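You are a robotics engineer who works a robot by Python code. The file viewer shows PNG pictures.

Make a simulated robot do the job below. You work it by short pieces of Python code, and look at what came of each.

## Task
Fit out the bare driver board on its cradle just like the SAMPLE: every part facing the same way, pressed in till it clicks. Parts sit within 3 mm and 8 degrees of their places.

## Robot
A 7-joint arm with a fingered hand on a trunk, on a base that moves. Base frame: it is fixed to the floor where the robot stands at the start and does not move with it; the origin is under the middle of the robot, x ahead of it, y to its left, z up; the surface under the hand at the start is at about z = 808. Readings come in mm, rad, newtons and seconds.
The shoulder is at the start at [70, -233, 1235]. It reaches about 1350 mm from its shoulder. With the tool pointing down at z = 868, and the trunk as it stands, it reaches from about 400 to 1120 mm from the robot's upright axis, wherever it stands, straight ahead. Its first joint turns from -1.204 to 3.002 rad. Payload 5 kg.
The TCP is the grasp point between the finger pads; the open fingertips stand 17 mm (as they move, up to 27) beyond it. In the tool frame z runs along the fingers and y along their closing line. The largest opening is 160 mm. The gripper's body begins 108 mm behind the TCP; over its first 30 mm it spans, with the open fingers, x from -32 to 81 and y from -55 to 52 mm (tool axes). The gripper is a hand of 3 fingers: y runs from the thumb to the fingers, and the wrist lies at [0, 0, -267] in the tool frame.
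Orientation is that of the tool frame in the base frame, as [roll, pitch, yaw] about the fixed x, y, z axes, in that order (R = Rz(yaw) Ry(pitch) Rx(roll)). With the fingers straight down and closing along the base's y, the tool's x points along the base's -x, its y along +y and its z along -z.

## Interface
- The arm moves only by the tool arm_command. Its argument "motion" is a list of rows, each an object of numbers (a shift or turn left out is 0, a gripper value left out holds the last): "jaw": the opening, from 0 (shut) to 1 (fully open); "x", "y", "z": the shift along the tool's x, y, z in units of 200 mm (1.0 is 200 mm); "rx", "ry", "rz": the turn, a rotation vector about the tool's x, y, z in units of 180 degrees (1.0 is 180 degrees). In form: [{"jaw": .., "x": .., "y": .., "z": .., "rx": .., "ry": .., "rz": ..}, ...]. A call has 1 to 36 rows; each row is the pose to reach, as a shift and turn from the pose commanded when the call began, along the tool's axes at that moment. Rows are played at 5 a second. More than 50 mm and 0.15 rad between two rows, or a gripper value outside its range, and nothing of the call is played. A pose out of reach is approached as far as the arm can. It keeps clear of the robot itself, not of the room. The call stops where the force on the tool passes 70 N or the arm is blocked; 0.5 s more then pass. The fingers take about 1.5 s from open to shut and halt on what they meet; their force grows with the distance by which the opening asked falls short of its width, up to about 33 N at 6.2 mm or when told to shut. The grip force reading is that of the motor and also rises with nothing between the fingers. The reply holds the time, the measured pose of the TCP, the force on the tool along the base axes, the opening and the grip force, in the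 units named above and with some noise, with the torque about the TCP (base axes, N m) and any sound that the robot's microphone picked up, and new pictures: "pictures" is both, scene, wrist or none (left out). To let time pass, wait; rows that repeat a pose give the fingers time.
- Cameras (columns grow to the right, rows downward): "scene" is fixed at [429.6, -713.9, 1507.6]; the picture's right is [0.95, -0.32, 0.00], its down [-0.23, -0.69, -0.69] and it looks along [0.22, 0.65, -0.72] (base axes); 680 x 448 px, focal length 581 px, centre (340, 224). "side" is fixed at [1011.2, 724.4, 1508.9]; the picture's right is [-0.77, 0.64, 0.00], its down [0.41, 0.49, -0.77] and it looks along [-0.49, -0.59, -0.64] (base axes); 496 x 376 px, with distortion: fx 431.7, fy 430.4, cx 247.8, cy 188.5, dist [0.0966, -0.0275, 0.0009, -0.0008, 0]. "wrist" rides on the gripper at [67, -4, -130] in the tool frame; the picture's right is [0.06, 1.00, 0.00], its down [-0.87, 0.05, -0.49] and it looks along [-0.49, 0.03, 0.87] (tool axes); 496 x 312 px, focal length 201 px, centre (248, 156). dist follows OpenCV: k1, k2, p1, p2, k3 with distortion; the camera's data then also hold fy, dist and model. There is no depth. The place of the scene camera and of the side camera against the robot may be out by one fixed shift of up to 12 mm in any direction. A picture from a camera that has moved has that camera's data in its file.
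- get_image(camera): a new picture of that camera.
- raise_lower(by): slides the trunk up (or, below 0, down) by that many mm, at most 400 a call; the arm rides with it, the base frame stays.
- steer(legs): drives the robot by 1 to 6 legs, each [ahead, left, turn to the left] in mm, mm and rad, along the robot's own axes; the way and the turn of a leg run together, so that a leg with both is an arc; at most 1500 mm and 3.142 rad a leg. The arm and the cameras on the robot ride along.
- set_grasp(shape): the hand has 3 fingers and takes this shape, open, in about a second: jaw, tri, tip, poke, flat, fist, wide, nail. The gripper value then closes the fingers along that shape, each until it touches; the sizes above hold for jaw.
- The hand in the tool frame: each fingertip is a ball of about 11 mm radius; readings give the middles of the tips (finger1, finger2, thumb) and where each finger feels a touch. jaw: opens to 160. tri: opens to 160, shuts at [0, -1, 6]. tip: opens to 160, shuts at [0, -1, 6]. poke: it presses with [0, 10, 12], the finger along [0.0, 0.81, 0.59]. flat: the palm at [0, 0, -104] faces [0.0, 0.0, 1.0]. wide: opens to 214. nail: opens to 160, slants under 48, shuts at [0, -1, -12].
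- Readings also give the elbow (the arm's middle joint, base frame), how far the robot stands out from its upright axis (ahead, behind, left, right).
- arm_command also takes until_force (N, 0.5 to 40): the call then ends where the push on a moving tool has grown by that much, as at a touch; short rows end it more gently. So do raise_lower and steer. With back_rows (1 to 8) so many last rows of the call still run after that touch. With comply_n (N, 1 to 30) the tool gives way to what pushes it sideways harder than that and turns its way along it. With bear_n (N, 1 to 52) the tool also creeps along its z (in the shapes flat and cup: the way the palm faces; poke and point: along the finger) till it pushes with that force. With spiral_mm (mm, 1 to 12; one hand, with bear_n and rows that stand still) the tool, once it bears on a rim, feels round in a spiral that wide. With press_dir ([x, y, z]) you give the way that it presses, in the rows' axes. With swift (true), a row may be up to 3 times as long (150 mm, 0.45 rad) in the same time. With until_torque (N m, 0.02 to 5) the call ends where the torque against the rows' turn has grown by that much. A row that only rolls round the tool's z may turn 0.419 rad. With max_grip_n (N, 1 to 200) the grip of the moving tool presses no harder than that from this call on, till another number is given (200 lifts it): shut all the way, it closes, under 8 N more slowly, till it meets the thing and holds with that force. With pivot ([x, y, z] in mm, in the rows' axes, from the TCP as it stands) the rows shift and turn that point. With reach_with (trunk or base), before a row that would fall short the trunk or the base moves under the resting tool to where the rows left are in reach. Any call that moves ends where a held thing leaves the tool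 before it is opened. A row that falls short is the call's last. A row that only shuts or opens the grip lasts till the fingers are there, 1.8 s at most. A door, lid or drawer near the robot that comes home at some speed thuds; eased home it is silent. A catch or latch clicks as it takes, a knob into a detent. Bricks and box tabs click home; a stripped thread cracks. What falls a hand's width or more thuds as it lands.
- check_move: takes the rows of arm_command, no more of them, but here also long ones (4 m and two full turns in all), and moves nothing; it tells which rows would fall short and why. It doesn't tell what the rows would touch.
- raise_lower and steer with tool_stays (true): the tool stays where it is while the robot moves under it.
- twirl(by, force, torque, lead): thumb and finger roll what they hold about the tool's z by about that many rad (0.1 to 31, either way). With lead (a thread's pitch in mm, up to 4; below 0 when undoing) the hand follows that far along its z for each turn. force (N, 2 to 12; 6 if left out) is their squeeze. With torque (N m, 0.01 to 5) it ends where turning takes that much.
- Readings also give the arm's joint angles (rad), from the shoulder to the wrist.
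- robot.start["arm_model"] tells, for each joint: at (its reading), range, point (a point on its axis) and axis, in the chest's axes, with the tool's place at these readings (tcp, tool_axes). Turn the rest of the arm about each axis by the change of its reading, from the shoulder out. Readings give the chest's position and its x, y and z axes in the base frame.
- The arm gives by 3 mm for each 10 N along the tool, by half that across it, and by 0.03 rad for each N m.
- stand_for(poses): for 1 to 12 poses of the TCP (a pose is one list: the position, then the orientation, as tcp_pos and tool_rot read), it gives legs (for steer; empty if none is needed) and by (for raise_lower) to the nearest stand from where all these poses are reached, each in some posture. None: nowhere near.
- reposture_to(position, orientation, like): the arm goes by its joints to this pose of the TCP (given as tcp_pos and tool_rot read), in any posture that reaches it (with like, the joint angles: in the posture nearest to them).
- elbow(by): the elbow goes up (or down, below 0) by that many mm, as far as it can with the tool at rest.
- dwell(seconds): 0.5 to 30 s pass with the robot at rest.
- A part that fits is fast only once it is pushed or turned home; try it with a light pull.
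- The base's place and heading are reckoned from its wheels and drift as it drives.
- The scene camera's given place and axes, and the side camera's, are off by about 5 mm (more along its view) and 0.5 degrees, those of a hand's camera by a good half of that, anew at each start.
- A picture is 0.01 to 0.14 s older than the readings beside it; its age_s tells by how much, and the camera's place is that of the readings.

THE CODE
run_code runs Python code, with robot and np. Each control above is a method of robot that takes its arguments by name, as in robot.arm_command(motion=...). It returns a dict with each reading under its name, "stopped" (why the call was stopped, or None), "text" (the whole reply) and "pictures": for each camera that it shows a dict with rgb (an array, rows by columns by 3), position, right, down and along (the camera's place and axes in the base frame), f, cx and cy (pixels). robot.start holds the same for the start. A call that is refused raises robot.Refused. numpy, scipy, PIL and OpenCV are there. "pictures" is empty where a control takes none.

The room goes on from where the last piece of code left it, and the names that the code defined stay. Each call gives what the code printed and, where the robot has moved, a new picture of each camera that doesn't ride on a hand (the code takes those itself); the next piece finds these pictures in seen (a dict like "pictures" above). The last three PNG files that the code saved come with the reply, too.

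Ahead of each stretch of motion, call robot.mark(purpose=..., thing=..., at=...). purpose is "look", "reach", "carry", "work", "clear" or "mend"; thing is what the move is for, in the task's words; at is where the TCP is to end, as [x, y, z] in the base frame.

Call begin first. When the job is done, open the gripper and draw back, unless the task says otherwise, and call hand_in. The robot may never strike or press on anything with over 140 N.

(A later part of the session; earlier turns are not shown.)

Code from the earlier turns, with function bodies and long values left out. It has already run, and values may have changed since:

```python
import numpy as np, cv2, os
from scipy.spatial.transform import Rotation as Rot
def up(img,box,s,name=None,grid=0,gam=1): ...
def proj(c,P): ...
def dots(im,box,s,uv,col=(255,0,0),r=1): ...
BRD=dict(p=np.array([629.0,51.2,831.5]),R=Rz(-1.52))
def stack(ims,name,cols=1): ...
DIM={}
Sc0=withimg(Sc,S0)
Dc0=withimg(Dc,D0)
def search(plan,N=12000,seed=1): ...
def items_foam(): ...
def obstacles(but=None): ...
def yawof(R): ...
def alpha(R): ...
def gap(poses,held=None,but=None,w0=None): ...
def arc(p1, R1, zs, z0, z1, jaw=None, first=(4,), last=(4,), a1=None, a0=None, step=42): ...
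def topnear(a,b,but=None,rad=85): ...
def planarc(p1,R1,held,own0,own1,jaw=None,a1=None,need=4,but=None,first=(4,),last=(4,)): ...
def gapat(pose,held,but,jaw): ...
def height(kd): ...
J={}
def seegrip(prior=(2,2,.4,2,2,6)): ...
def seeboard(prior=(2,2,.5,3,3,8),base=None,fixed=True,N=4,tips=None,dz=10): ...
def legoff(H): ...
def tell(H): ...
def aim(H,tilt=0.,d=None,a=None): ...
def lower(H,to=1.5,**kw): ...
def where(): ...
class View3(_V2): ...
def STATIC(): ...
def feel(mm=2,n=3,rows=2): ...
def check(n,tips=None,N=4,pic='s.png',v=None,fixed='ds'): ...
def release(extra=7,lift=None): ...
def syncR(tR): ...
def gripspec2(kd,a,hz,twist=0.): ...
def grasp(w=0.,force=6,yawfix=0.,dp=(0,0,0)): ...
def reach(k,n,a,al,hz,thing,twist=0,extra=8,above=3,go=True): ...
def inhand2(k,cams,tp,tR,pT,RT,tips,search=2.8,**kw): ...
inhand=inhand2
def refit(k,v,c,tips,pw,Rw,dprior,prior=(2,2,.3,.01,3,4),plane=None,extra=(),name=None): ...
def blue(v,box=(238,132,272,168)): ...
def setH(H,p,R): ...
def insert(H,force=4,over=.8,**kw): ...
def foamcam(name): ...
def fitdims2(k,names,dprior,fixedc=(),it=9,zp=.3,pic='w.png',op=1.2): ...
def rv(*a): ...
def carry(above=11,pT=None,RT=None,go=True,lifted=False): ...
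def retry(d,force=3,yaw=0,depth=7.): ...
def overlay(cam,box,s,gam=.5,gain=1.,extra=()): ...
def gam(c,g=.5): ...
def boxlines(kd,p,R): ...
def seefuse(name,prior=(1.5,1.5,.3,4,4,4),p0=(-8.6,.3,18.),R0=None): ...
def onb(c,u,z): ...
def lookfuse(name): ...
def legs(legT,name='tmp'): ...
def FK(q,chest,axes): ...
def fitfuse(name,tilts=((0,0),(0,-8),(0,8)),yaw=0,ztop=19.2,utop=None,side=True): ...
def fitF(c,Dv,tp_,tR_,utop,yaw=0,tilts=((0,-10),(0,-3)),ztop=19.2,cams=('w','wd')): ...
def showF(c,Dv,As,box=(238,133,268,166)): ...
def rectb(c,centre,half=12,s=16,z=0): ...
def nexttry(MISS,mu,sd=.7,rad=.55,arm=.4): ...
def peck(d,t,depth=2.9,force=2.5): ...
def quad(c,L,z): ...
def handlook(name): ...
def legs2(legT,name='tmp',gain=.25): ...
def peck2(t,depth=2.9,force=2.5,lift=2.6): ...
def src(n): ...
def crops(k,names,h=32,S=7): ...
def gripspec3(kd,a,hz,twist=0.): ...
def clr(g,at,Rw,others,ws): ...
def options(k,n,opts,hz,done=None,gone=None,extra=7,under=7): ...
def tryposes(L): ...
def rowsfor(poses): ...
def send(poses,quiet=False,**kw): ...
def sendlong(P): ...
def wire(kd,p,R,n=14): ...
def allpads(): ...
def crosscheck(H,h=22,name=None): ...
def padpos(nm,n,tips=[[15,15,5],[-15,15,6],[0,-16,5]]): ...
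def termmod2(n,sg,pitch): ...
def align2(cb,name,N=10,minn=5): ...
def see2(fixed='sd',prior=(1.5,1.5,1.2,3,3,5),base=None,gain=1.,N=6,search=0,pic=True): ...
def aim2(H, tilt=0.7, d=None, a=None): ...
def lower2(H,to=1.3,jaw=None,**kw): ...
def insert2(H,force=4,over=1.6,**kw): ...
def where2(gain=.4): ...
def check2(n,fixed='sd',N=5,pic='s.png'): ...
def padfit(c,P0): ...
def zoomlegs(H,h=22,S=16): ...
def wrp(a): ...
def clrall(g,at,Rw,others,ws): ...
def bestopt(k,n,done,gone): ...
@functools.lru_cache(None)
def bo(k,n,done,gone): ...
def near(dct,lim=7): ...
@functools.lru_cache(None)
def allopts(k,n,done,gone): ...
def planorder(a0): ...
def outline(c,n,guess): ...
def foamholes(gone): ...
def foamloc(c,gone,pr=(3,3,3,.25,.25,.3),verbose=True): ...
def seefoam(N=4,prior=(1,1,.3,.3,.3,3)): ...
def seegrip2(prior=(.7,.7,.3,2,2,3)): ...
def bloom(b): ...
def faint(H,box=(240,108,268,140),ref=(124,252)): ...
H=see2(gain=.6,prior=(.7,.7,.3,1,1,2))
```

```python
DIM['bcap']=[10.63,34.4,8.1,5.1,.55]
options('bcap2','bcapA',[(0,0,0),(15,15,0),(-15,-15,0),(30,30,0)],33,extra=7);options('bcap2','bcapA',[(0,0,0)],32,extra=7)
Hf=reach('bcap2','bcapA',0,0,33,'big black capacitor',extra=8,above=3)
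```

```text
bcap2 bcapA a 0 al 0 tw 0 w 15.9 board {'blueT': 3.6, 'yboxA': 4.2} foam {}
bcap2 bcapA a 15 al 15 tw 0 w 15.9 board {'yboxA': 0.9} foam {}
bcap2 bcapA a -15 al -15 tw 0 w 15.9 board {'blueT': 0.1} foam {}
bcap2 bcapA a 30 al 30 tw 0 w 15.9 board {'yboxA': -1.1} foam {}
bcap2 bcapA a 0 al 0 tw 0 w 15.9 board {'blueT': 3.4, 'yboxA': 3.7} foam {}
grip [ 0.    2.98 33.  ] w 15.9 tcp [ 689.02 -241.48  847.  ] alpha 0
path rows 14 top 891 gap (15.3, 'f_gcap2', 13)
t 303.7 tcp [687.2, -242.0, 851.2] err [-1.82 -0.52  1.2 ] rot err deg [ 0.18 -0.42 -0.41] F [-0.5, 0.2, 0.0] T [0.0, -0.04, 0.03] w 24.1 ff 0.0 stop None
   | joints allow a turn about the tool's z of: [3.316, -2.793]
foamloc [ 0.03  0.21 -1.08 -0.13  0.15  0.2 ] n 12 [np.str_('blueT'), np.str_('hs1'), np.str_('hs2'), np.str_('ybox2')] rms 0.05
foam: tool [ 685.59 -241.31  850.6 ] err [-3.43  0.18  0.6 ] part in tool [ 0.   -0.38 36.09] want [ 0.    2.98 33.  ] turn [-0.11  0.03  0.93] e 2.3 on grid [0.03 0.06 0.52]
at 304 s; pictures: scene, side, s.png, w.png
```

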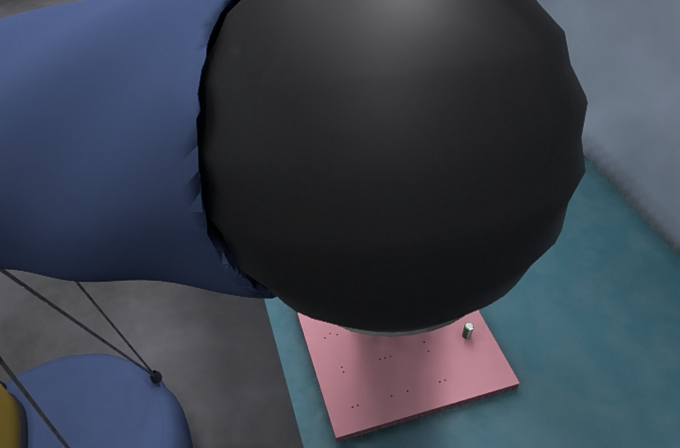

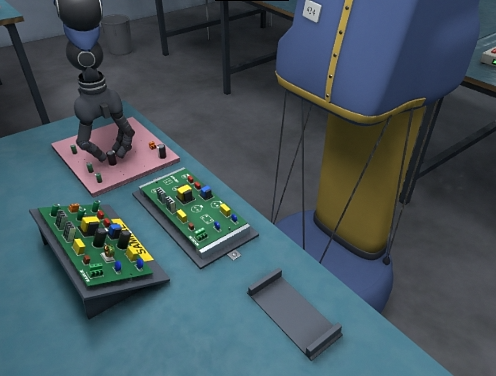

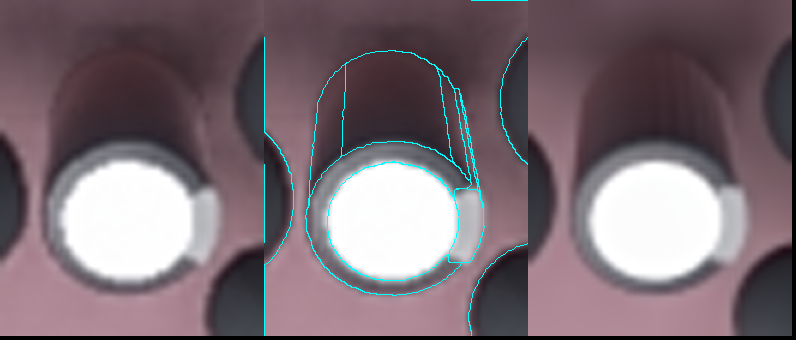

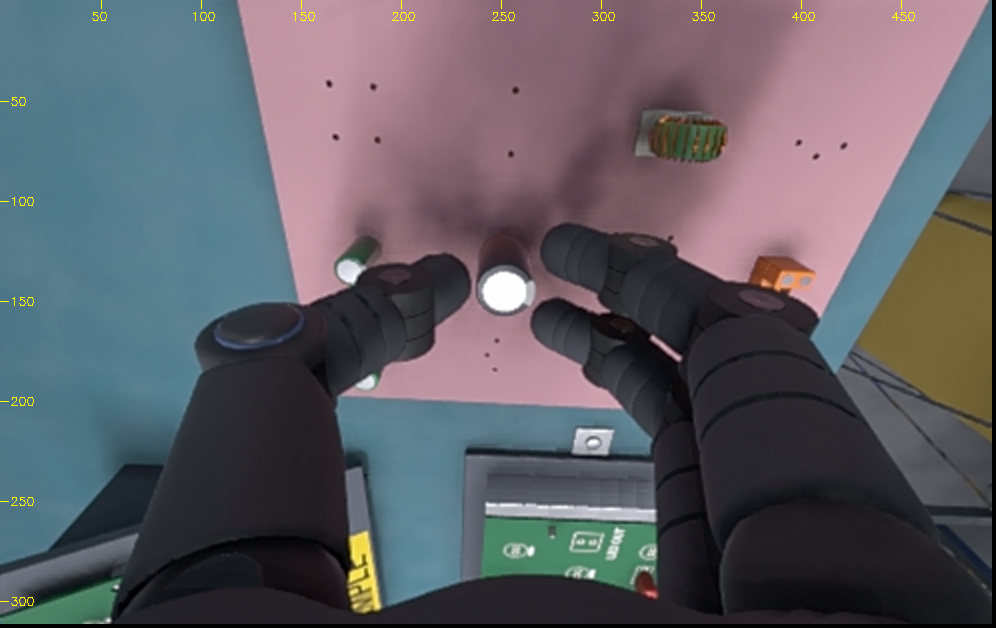

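```python
grasp(w=5,force=8);G=seegrip2()
```

```text
t 305.1 tcp [689.9, -241.5, 847.3] err [ 0.95 -0.11 -0.21] rot err deg [ 0.18 -0.3  -0.47] F [0.2, 0.1, -0.9] T [0.0, 0.01, -0.01] w 12.3 ff 8.1 stop None
   | mean force: [-0.37, -0.03, 0.24]
   | touch: [[9.7, 9.9, 6.0], [-8.7, 9.7, 6.1], [-0.4, -7.2, 4.0]]
   | joints allow a turn about the tool's z of: [3.316, -2.618]
[[15.0, 15.9, 5.6], [-15.4, 16.4, 5.7], [0.5, -17.0, 4.3]]
foamloc [-0.12  1.02  0.69  0.11  0.14  0.09] n 13 [np.str_('blueT'), np.str_('hs1'), np.str_('hs2'), np.str_('ybox2'), np.str_('yelT')] rms 0.07
grid says [ 0.18  3.26 32.78] [-0.05  0.12  0.28] fit [ 0.23  3.1  32.31] [-0.81  0.2   1.12] e 2.4
at 305 s; pictures: scene, side, d.png
```

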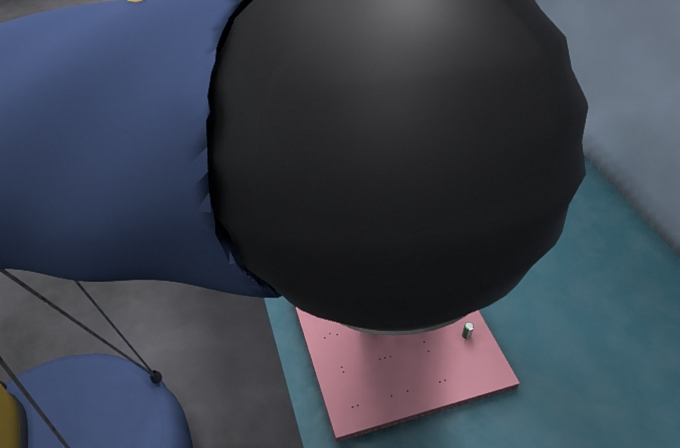

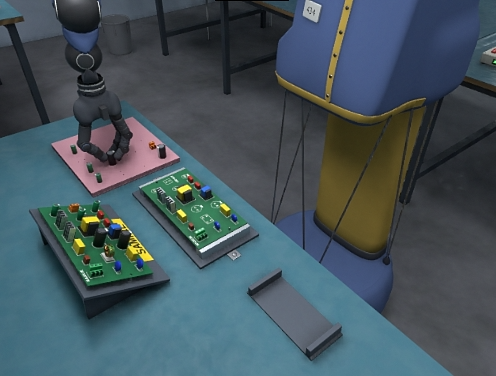

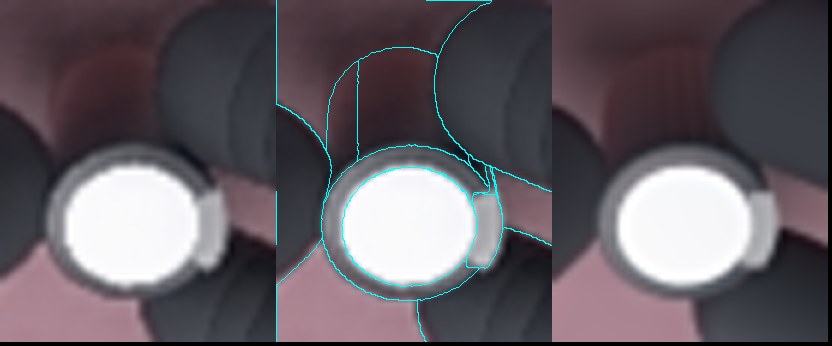

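```python
g=J['g'];RTc=g['RT']@Rot.from_rotvec(np.radians([-.6,.1,.7])).as_matrix()
carry(above=10.5,pT=[.2,3.1,32.4],RT=RTc)
H=see2(prior=(1.2,1.2,.5,2,2,4),search=1.4)
```

```text
path rows 16 top 911 gap (8.1, 'blueT', 15)
t 308.6 tcp [592.6, 88.2, 874.0] err [ 3.54  0.08 -0.41] rot err deg [ 0.05  0.09 -0.1 ] F [0.7, 0.0, -0.1] T [0.02, 0.0, 0.06] w 12.4 ff 8.2 stop None
   | touch: [[9.7, 10.3, 5.9], [-8.9, 10.7, 5.5], [0.1, -7.6, 4.2]]
   | joints allow a turn about the tool's z of: [2.793, -3.316]
[[15.0, 15.9, 5.6], [-15.4, 16.4, 5.7], [0.5, -17.0, 4.3]]
3 0.04 0.11] n 5230 ncc 0.88 tool [591.43  87.59 872.56] err [ 2.37 -0.53 -1.85]
scene aligned by [ 0.95 -0.24 -0.07] 4; side aligned by [ 0.51 -0.18 -0.16] 3; 
part in tool [ 0.33  2.94 31.73] [-0.6  -0.41  1.88] sd [0.04 0.04 0.06 0.2  0.21 0.38] e 2.9 
  LEGS off [ 2.58 -0.48  2.82] turn [ 0.18 -0.48  1.12]
at 309 s; pictures: scene, side, s.png
```

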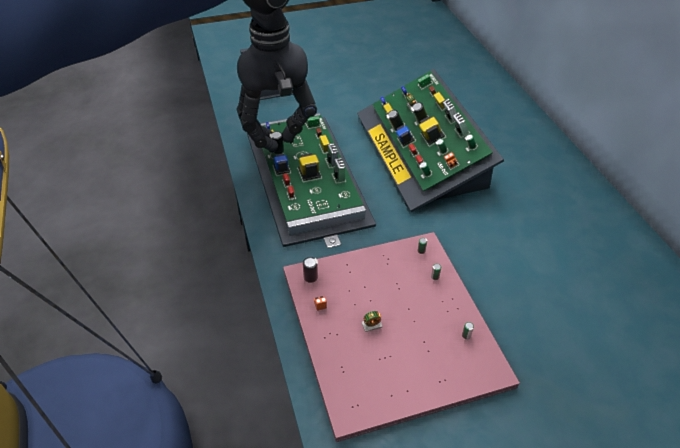

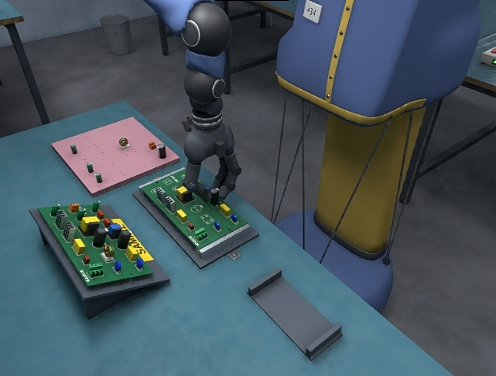

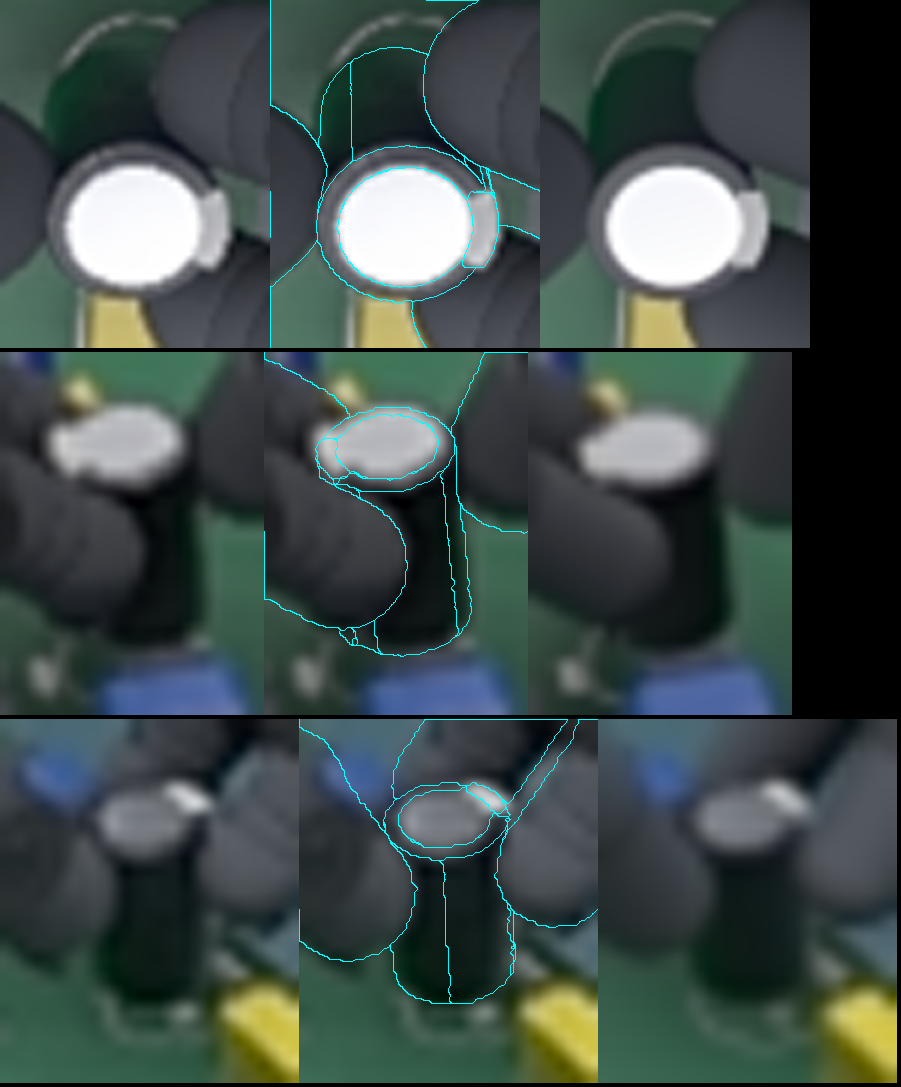

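```python
def refitH(H,p,R,prior,dims=None,pic='s.png',search=0):
    kd=J['kd'];old=DIM[kd]
    if dims is not None:DIM[kd]=dims
    A=inhand(J['n'],H['cs'],H['tp'],H['tR'],np.array(p,float),R,J['r']['fingertips'],prior=prior,pivot=(0,0,height(kd)*.7),plane=(BRD['p'],BRD['R']),search=search);DIM[kd]=old
    A.update(tp=H['tp'],tR=H['tR'],c=H['c'],cs=H['cs'],lag=H['lag']);tell(A)
    if pic:stack([q.pic() for q in A['V']],pic)
    return A
A1=refitH(H,[.2,3.1,32.7],RTc,(1,1,.03,2,2,4),pic=None)
A2=refitH(H,[.2,3.1,32.7],RTc,(1,1,.03,2,2,4),dims=[10.7,34.6,8.3,5.2,.55],pic=None)
A3=refitH(H,[.2,3.1,32.7],RTc,(1,1,.03,2,2,4),dims=[10.7,35.2,8.2,5.2,.55])
```

```text
part in tool [-0.32  3.02 32.63] [-0.31 -0.38  2.3 ] sd [0.03 0.03 0.03 0.2  0.2  0.4 ] e 2.9 
  LEGS off [2.51 0.22 1.93] turn [ 0.47 -0.46  1.54]
part in tool [ 0.79  3.49 32.64] [-1.94  0.36  2.81] sd [0.04 0.03 0.03 0.19 0.22 0.37] e 2.9 
  LEGS off [ 1.94 -1.07  1.9 ] turn [-1.17  0.29  2.05]
part in tool [ 0.76  2.99 32.65] [-1.35 -0.31  1.76] sd [0.04 0.04 0.03 0.19 0.2  0.35] e 2.9 
  LEGS off [ 2.51 -0.98  1.9 ] turn [-0.58 -0.38  1.  ]
at 309 s; pictures: s.png
```

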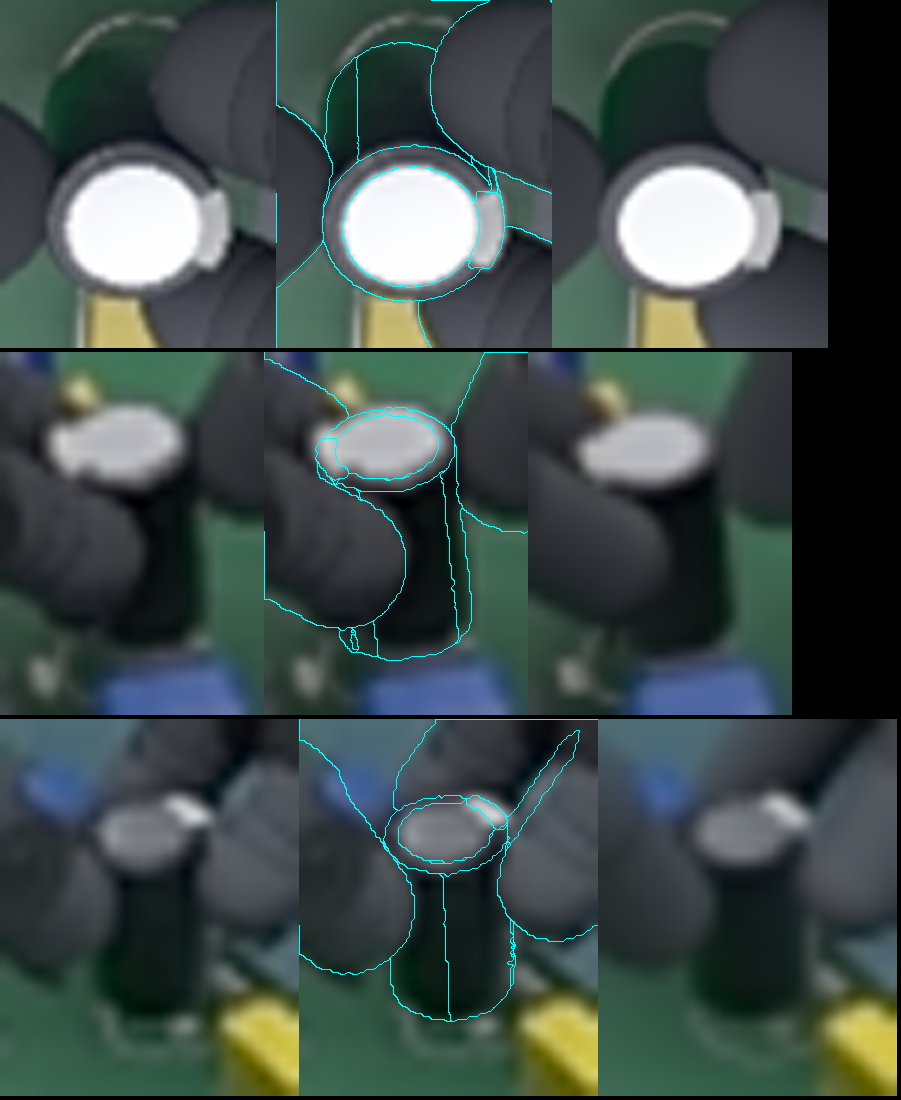

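```python
def centro(img,box,lo=.5):
    a=img[box[1]:box[3],box[0]:box[2]].mean(2);t=a.min()+(a.max()-a.min())*lo
    from scipy import ndimage as ni
    z=ni.zoom(a,8,order=3,grid_mode=True,mode='nearest');m=z>t+.25*(a.max()-t);lab,n=ni.label(m);m=lab==lab[np.unravel_index(np.argmax(ni.uniform_filter(z,24)),z.shape)];yy,xx=np.nonzero(m)
    return np.array([(xx.mean()+.5)/8-.5+box[0],(yy.mean()+.5)/8-.5+box[1],np.sqrt(m.sum()/np.pi)/8])
def cmpgrip(H,box=(232,110,280,162),S=14,gm=.5):
    a=J['vg']['rgbf'];b=H['c']['rgbf'];i1=up(a*1.5,box,S,None,5,gm);i2=up(b*1.5,box,S,None,5,gm);i3=i1.copy();i4=i2.copy()
    G=J['G'];dots(i3,box,S,proj(G['c'],outl(J['kd'],G['tp']+G['tR']@G['p0'],G['tR']@G['R0'])),(0,255,255),1);dots(i4,box,S,proj(H['c'],outl(J['kd'],H['tp']+H['tR']@G['p0'],H['tR']@G['R0'])),(0,255,255),1)
    stack([i1,i2,i3,i4],'t.png',2)
def outl(kd,p,R):
    if 'cap' in kd:
        r,h=DIM[kd][:2];t=np.linspace(0,2*np.pi,60);return p+np.r_[np.c_[r*np.cos(t),r*np.sin(t),0*t],np.c_[r*np.cos(t),r*np.sin(t),0*t+h]]@R.T
    return wire(kd,p,R)
print(centro(J['vg']['rgbf'],(236,128,274,162)),centro(H['c']['rgbf'],(236,128,274,162)));cmpgrip(H)
Hg=dict(H);Hg.update(p=G['p0'],R=G['R0'],pw=H['tp']+H['tR']@G['p0'],Rw=H['tR']@G['R0']);print(legoff(Hg))
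```

```text
[256.58 148.09  10.68] [257.84 148.41  11.03]
(array([ 2.2 , -0.25,  1.77]), array([ 0.72,  0.06, -0.48]))
at 309 s; pictures: t.png
```

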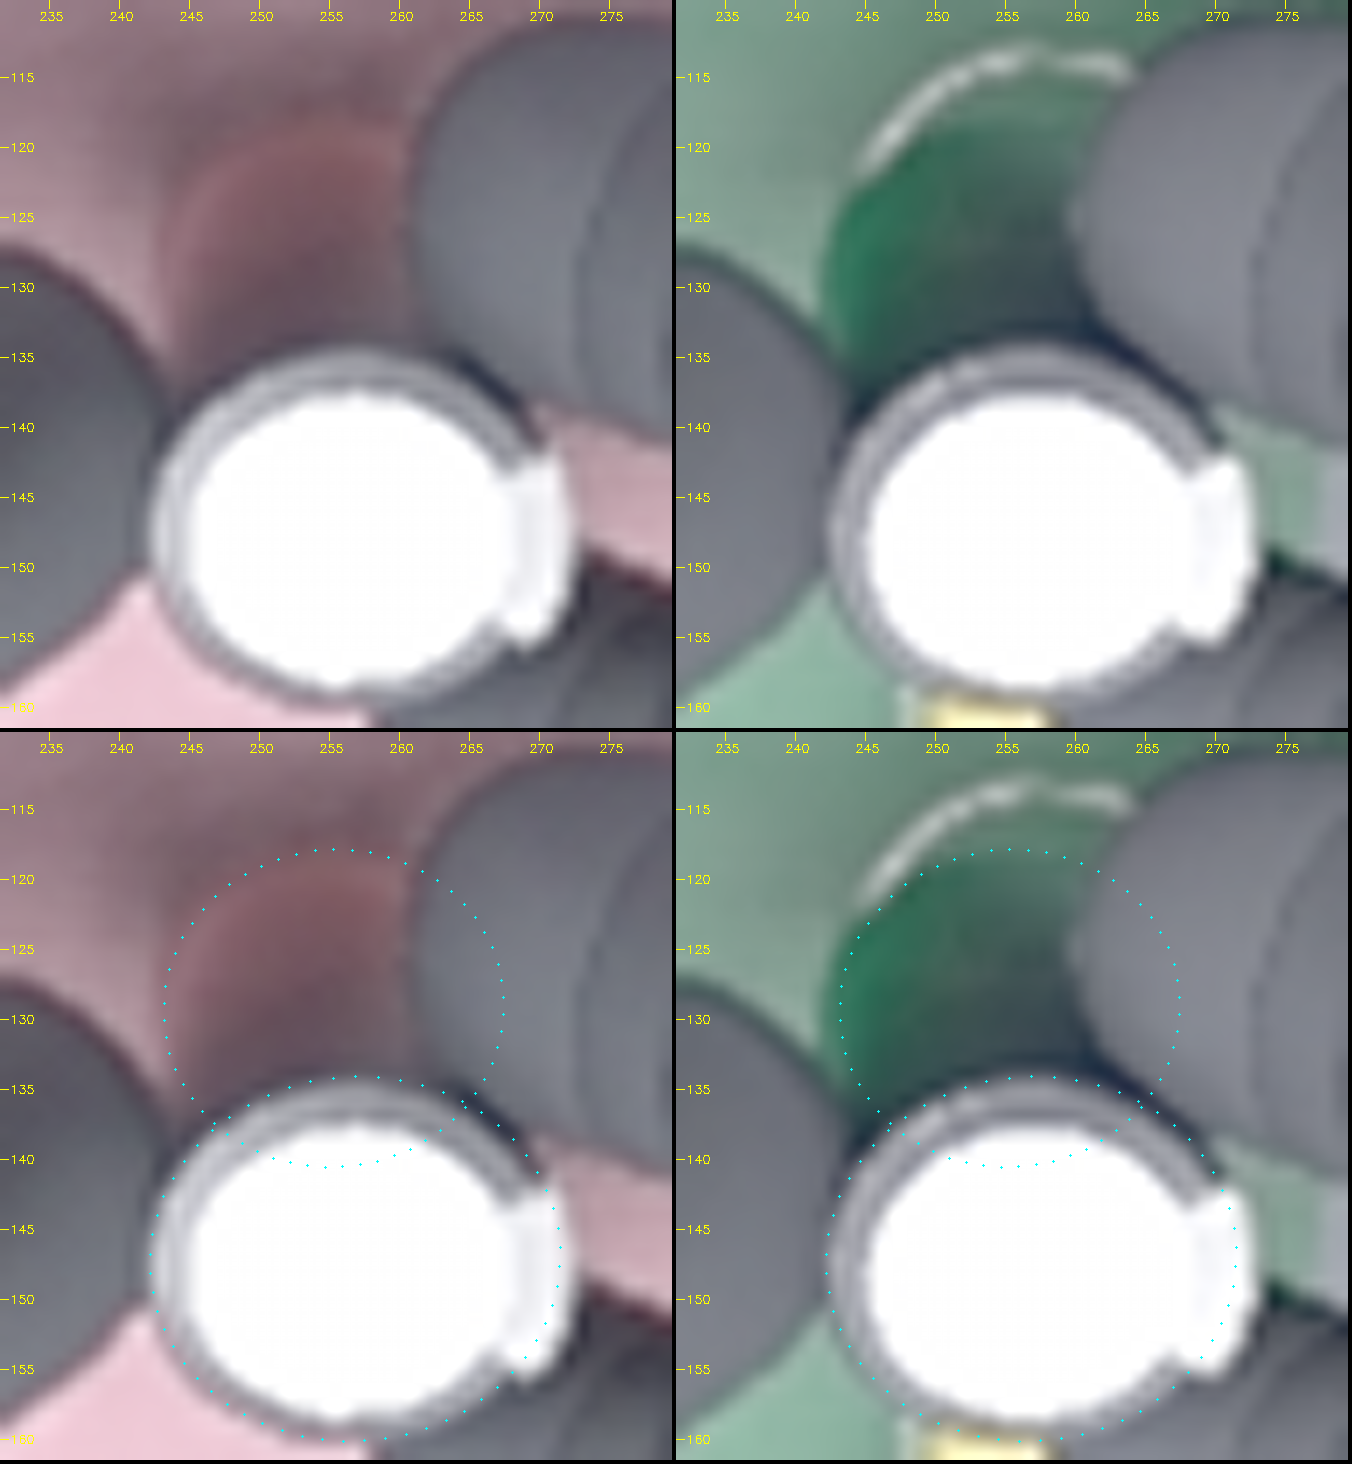

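```python
def withpose(H,p,rv_):
    A=dict(H);R=J['g']['RT']@Rot.from_rotvec(np.radians(rv_)).as_matrix();p=np.array(p,float);A.update(p=p,R=R,pw=H['tp']+H['tR']@p,Rw=H['tR']@R);J['H']=A;print(legoff(A));return A
print(np.degrees(Rot.from_matrix(J['g']['RT'].T@G['R0']).as_rotvec()))
H=withpose(H,[.25,2.85,32.7],[-.9,0,1.0])
lower2(H,to=1.5,tilt=0);H2=see2(gain=.6,prior=(.5,.5,.05,1,1,2));H=withpose(H2,[.25,2.85,32.7],[-.9,0,1.0]);cmpgrip(H)
```

```text
[-0.05  0.12  0.28]
(array([ 2.62, -0.42,  1.85]), array([-0.12, -0.07,  0.24]))
t 310.0 tcp [590.3, 88.2, 873.8] err [1.48 0.13 1.6 ] rot err deg [-0.01 -0.09 -0.14] F [0.0, -0.4, -0.7] T [0.0, -0.01, 0.03] w 12.4 ff 8.3 stop None
   | touch: [[9.4, 9.6, 6.7], [-9.6, 9.9, 6.4], [0.5, -7.2, 3.9]]
   | joints allow a turn about the tool's z of: [2.793, -3.491]
[[15.0, 15.9, 5.6], [-15.4, 16.4, 5.7], [0.5, -17.0, 4.3]]
3 0.03 0.1 ] n 5335 ncc 0.89 tool [589.32  88.22 872.4 ] err [0.51 0.15 0.2 ]
scene aligned by [ 0.95 -0.24 -0.07] 4; side aligned by [ 0.47 -0.14 -0.17] 3; 
part in tool [-0.23  2.91 32.54] [-0.37 -0.56  2.23] sd [0.03 0.03 0.04 0.18 0.2  0.38] e 2.9 
  LEGS off [0.75 0.76 1.85] turn [ 0.47 -0.99  1.23]
(array([0.75, 0.21, 1.68]), array([-0.05, -0.42,  0.  ]))
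at 310 s; pictures: scene, side, s.png, t.png
```

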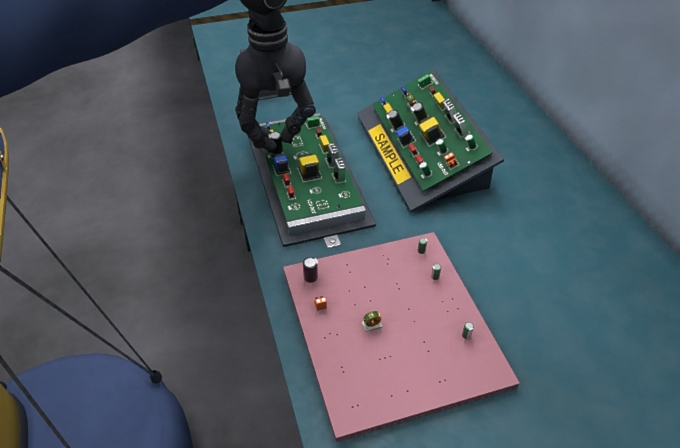

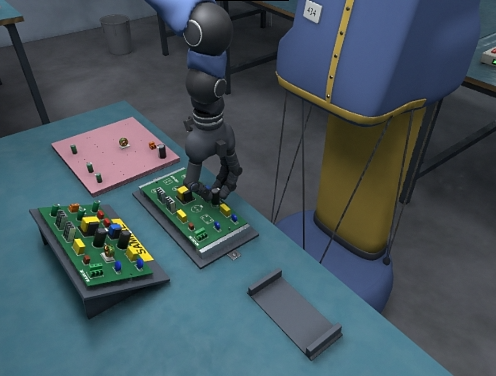

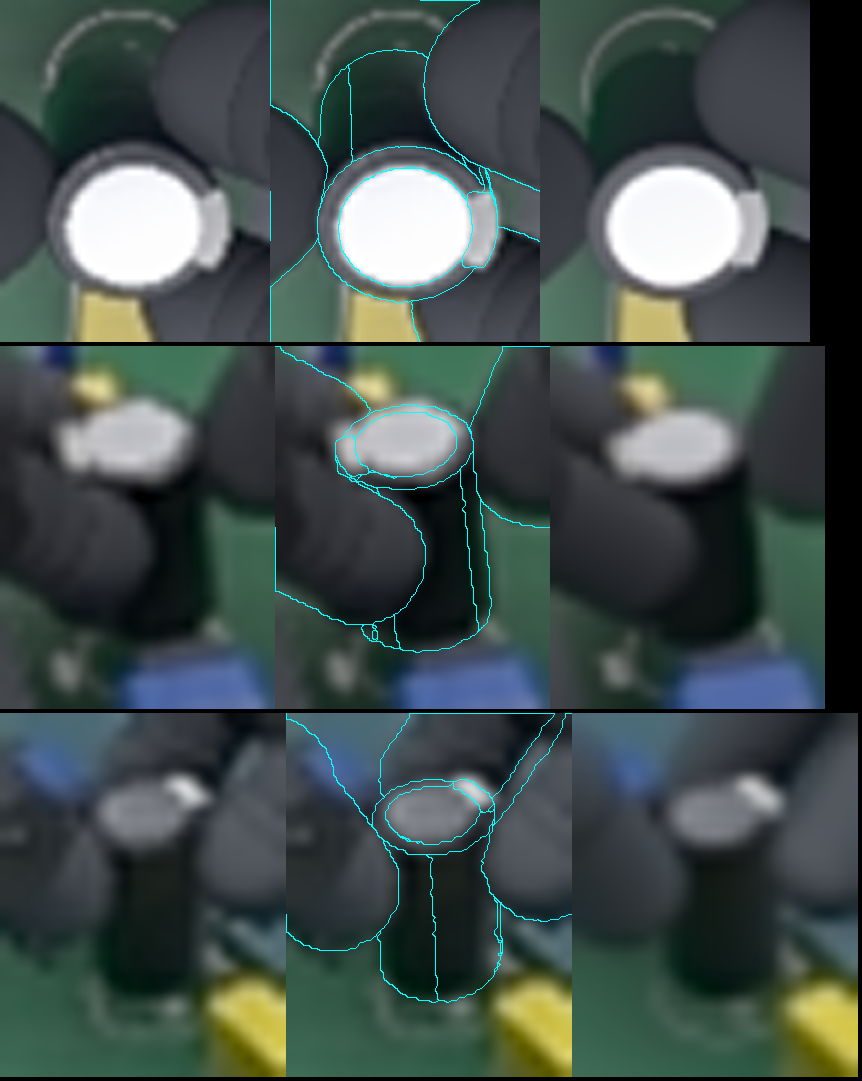

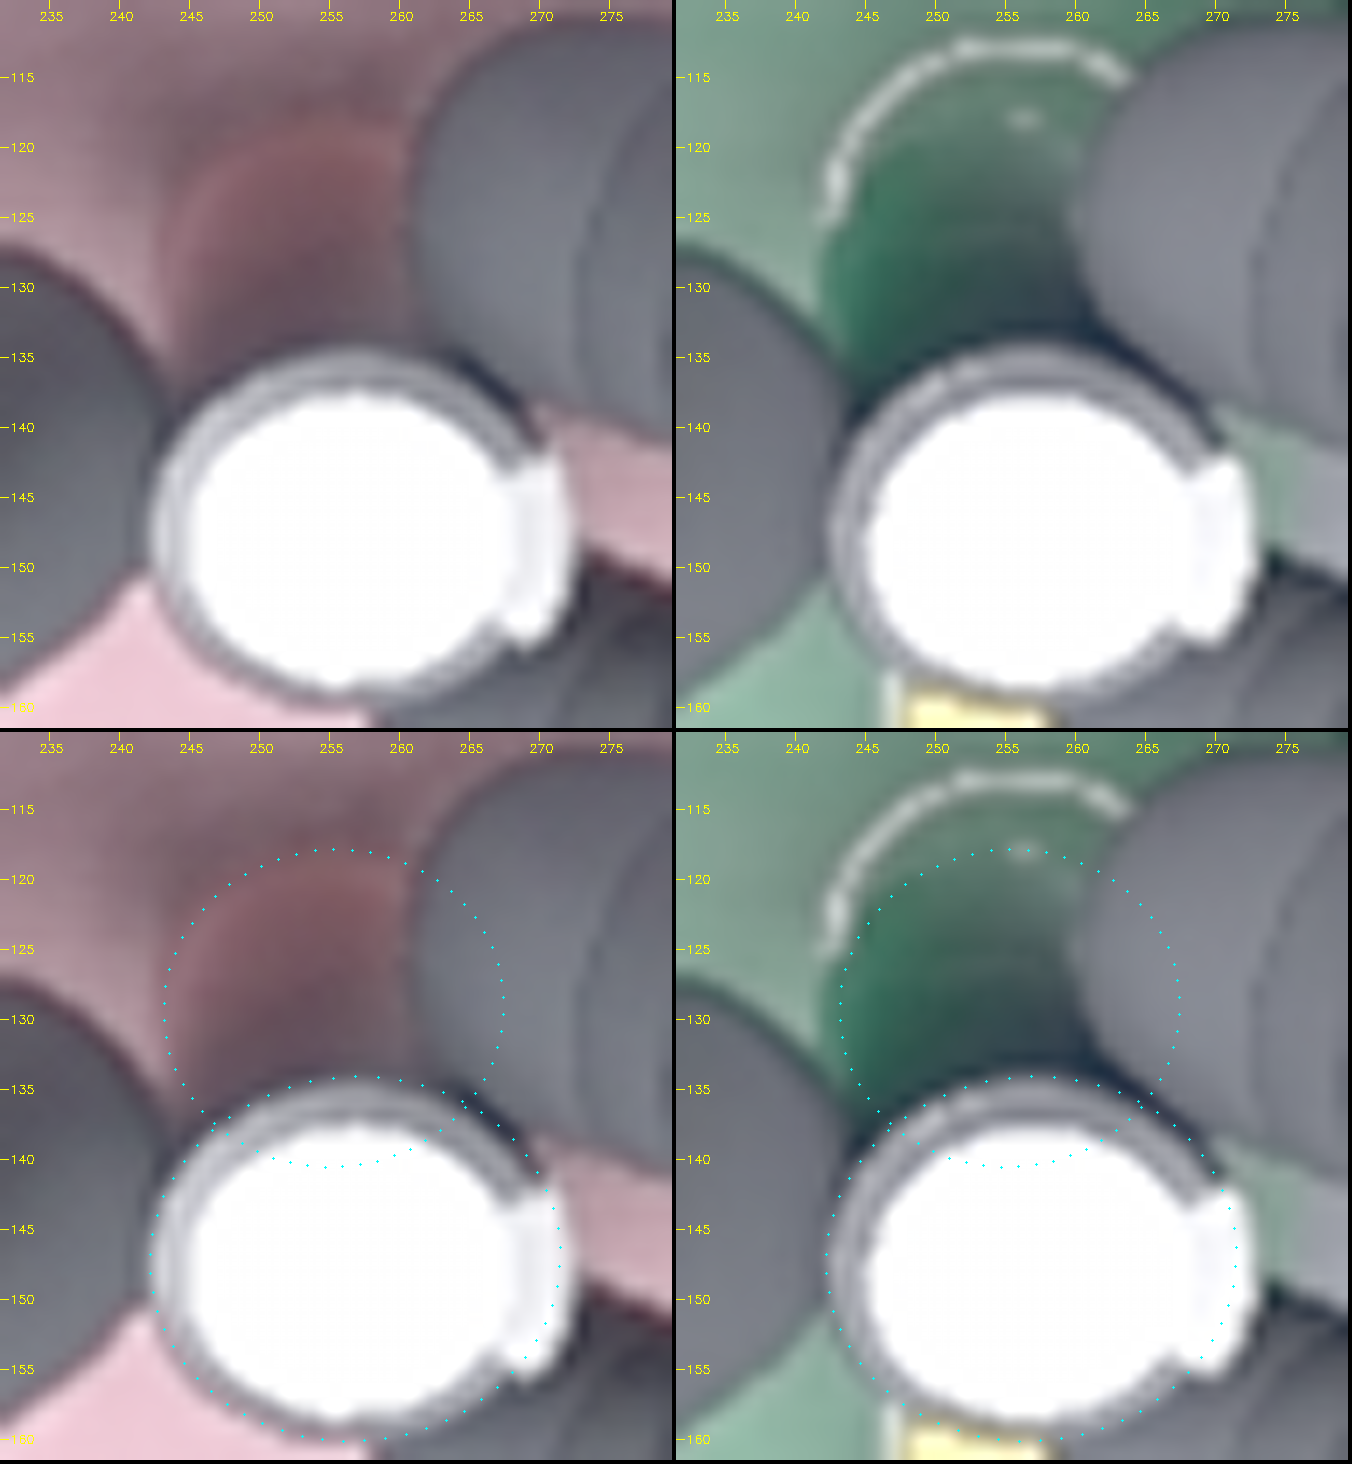

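```python
r=insert2(H,force=5,tilt=0,over=1.6,d=(.8,.35,1.7),a=(0,0,.3)); s=where2()
```

```text
t 311.9 tcp [588.1, 87.7, 865.6] err [-0.41 -0.18  3.  ] rot err deg [ 0.04 -0.2   0.16] F [-0.1, 1.5, 2.0] T [0.01, -0.03, 0.01] w 11.9 ff 7.5 stop None
   | touch: [[8.3, 10.7, 6.4], [-8.1, 9.9, 5.3], [-0.9, -9.0, 4.4]]
   | joints allow a turn about the tool's z of: [2.618, -3.491]
   | heard: snap
[[15.4, 14.7, 5.9], [-14.9, 16.7, 6.0], [0.5, -17.0, 4.3]]
tool [587.77  87.09 864.26] err [-0.75 -0.79  1.66] seat off [-0.94 -0.88  0.05] legs [-0.92 -0.87 -6.45]
at 312 s; pictures: scene, side
```

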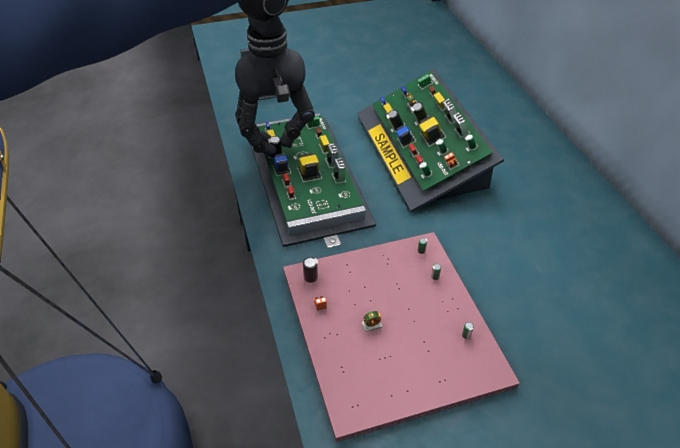

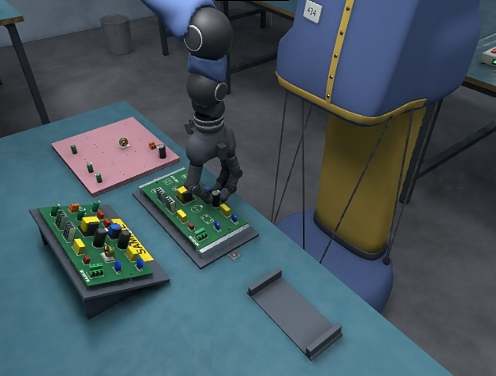

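```python
release(extra=4,lift=30); G=check2('bcapA');planorder(0)
options('bcap1','bcapB',[(a,wrp(a-180),0) for a in (120,127,135,142,150,-30,-45,-60,-120,-135,-150,45,60)],33,extra=5,under=4)
```

```text
t 314.0 tcp [589.1, 88.0, 894.3] err [0.89 0.44 0.04] rot err deg [ 0.04 -0.2   0.16] F [-0.1, 0.2, 0.1] T [-0.02, 0.02, -0.02] w 19.5 ff 0.0 stop None
   | joints allow a turn about the tool's z of: [2.618, -3.491]
scene aligned by [1.   0.12 0.37] 5; side aligned by [ 0.71  0.07 -0.52] 3; 
SEAT bcapA [0.04 0.02 0.43] [-0.04 -0.31  1.13] e 3.1
23.040643917016006
gcap2 gcapB [  4.5   5.3  30.2  30.  -27.   22.    3.    3. ]
bcap1 bcapB [  2.8   3.7  16.3 135.    0.   33.  135.  -45. ]
orange orange [  4.1  17.9  41.8   0.  -27.   19.3 -27.  153. ]
gcap1 gcapC [   3.6    6.    99.  -120.   -27.    22.  -147.    33. ]
gcap3 gcapA [   4.4    6.7   99.   -15.   -27.    22.   -42.  -132. ]
toroid toroid [   3.6    4.5   99.   180.     0.    24.5 -180.   -90. ]
bcap1 bcapB a 120 al -60 tw 0 w 15.9 board {'yelT': -2.4, 'yboxB': 7.6} foam {}
bcap1 bcapB a 127 al -53 tw 0 w 15.9 board {'yelT': 0.5, 'blueT': 6.8, 'yboxB': 6.9} foam {}
bcap1 bcapB a 135 al -45 tw 0 w 15.9 board {'yelT': 4.1, 'blueT': 4.2, 'yboxB': 6.3} foam {}
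bcap1 bcapB a 142 al -38 tw 0 w 15.9 board {'blueT': 2.2, 'yboxB': 6.0, 'yelT': 7.3} foam {}
bcap1 bcapB a 150 al -30 tw 0 w 15.9 board {'blueT': 0.8, 'yboxB': 6.1} foam {}
bcap1 bcapB a -30 al 150 tw 0 w 15.9 board {'yelT': -3.0, 'bcapA': -1.1, 'blueT': 6.7, 'yboxB': 7.5} foam {}
bcap1 bcapB a -45 al 135 tw 0 w 15.9 board {'yelT': -6.1, 'blueT': 2.8, 'bcapA': 5.2} foam {}
bcap1 bcapB a -60 al 120 tw 0 w 15.9 board {'yelT': -6.6, 'blueT': 1.0} foam {}
bcap1 bcapB a -120 al 60 tw 0 w 15.9 board {'yelT': -6.6, 'hsB': 4.0} foam {}
bcap1 bcapB a -135 al 45 tw 0 w 15.9 board {'yelT': -6.1, 'bcapA': 1.2, 'hsB': 3.1, 'yboxB': 6.3} foam {}
bcap1 bcapB a -150 al 30 tw 0 w 15.9 board {'bcapA': -3.6, 'yelT': -3.0, 'yboxB': 6.1} foam {}
bcap1 bcapB a 45 al -135 tw 0 w 15.9 board {'bcapA': -6.7, 'yelT': 4.1} foam {}
bcap1 bcapB a 60 al -120 tw 0 w 15.9 board {'bcapA': -4.9, 'yelT': -2.4} foam {}
at 314 s; pictures: scene, side, s.png
```

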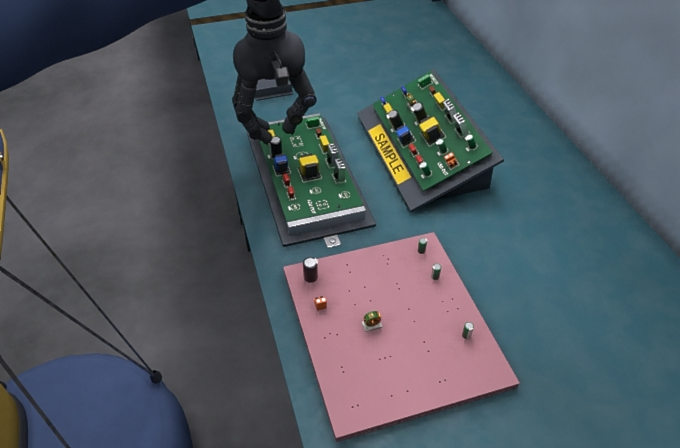

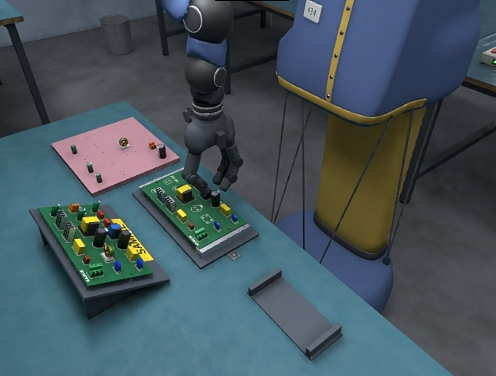

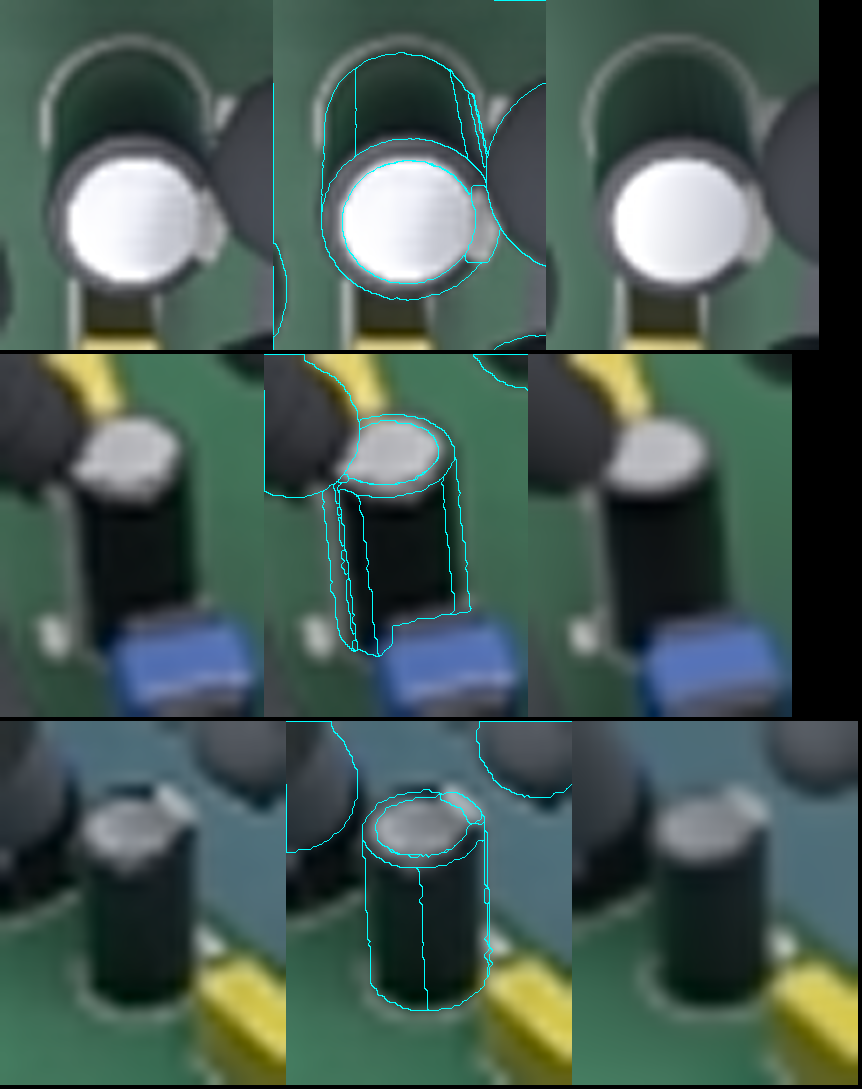

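```python
Hf=reach('bcap1','bcapB',135,-45,33,'big black capacitor',extra=8,above=3)
```

```text
grip [ 0.    2.98 33.  ] w 15.9 tcp [ 569.6  -182.34  847.  ] alpha -45
path rows 11 top 894 gap (14.2, 'bcapA', 0)
t 316.5 tcp [567.9, -180.7, 850.9] err [-1.7   1.64  0.9 ] rot err deg [-0.03 -0.11  0.02] F [-0.5, -0.9, 0.6] T [0.0, -0.03, 0.03] w 22.9 ff 0.1 stop None
   | joints allow a turn about the tool's z of: [3.84, -2.094]
foamloc [0.23 0.93 0.03 0.01 0.12 0.04] n 9 [np.str_('hs1'), np.str_('hs2'), np.str_('red1'), np.str_('yelT')] rms 0.04
foam: tool [ 565.81 -182.03  851.3 ] err [-3.79  0.31  1.3 ] part in tool [ 2.78  0.3  36.9 ] want [ 0.    2.98 33.  ] turn [-0.07  0.48 -0.64] e 2.6 on grid [-0.08 -0.    0.41]
at 317 s; pictures: scene, side, s.png, w.png
```

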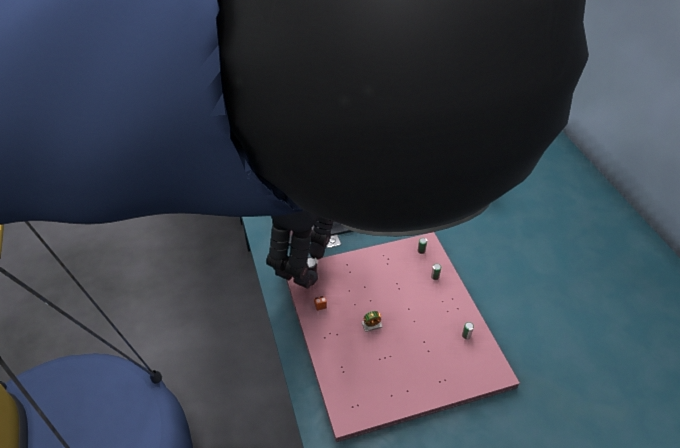

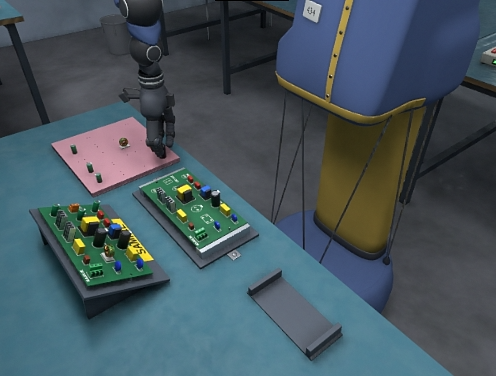

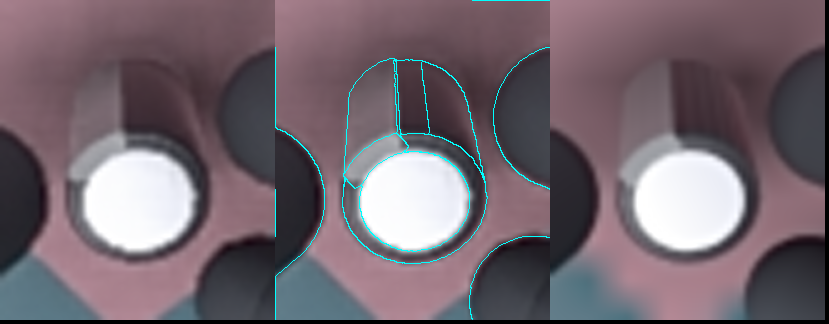

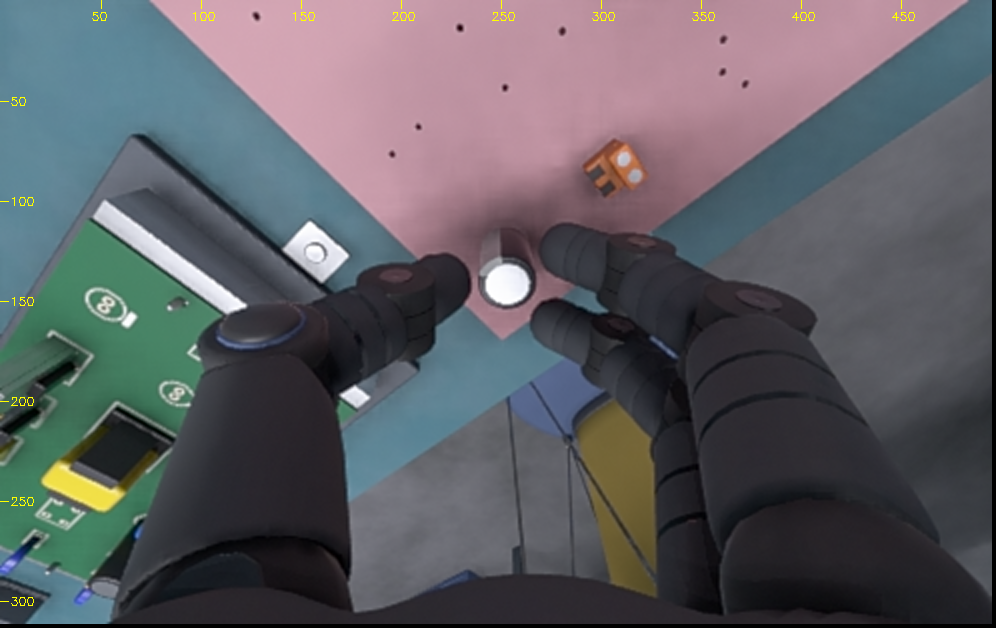

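```python
grasp(w=5,force=8,dp=(-.2,0,0));G=seegrip2()
```

```text
t 318.0 tcp [570.1, -181.7, 846.8] err [ 0.56  0.36 -0.6 ] rot err deg [-0.03 -0.11  0.02] F [-0.4, -0.6, 0.1] T [-0.02, 0.03, 0.02] w 13.0 ff 7.9 stop None
   | mean force: [-0.55, -0.23, -0.13]
   | touch: [[8.1, 9.1, 6.7], [-8.8, 10.9, 5.6], [-0.7, -6.5, 4.3]]
   | joints allow a turn about the tool's z of: [3.84, -2.094]
[[15.6, 15.5, 5.7], [-15.1, 17.3, 6.3], [0.8, -17.5, 4.5]]
foamloc [ 0.64  0.47 -0.38 -0.05  0.07  0.09] n 9 [np.str_('hs1'), np.str_('hs2'), np.str_('red1'), np.str_('yelT')] rms 0.03
grid says [-0.64  3.41 33.26] [-0.22 -0.06 -0.1 ] fit [-0.52  3.37 32.55] [ 1.1   0.52 -1.23] e 2.8
at 318 s; pictures: scene, side, d.png
```

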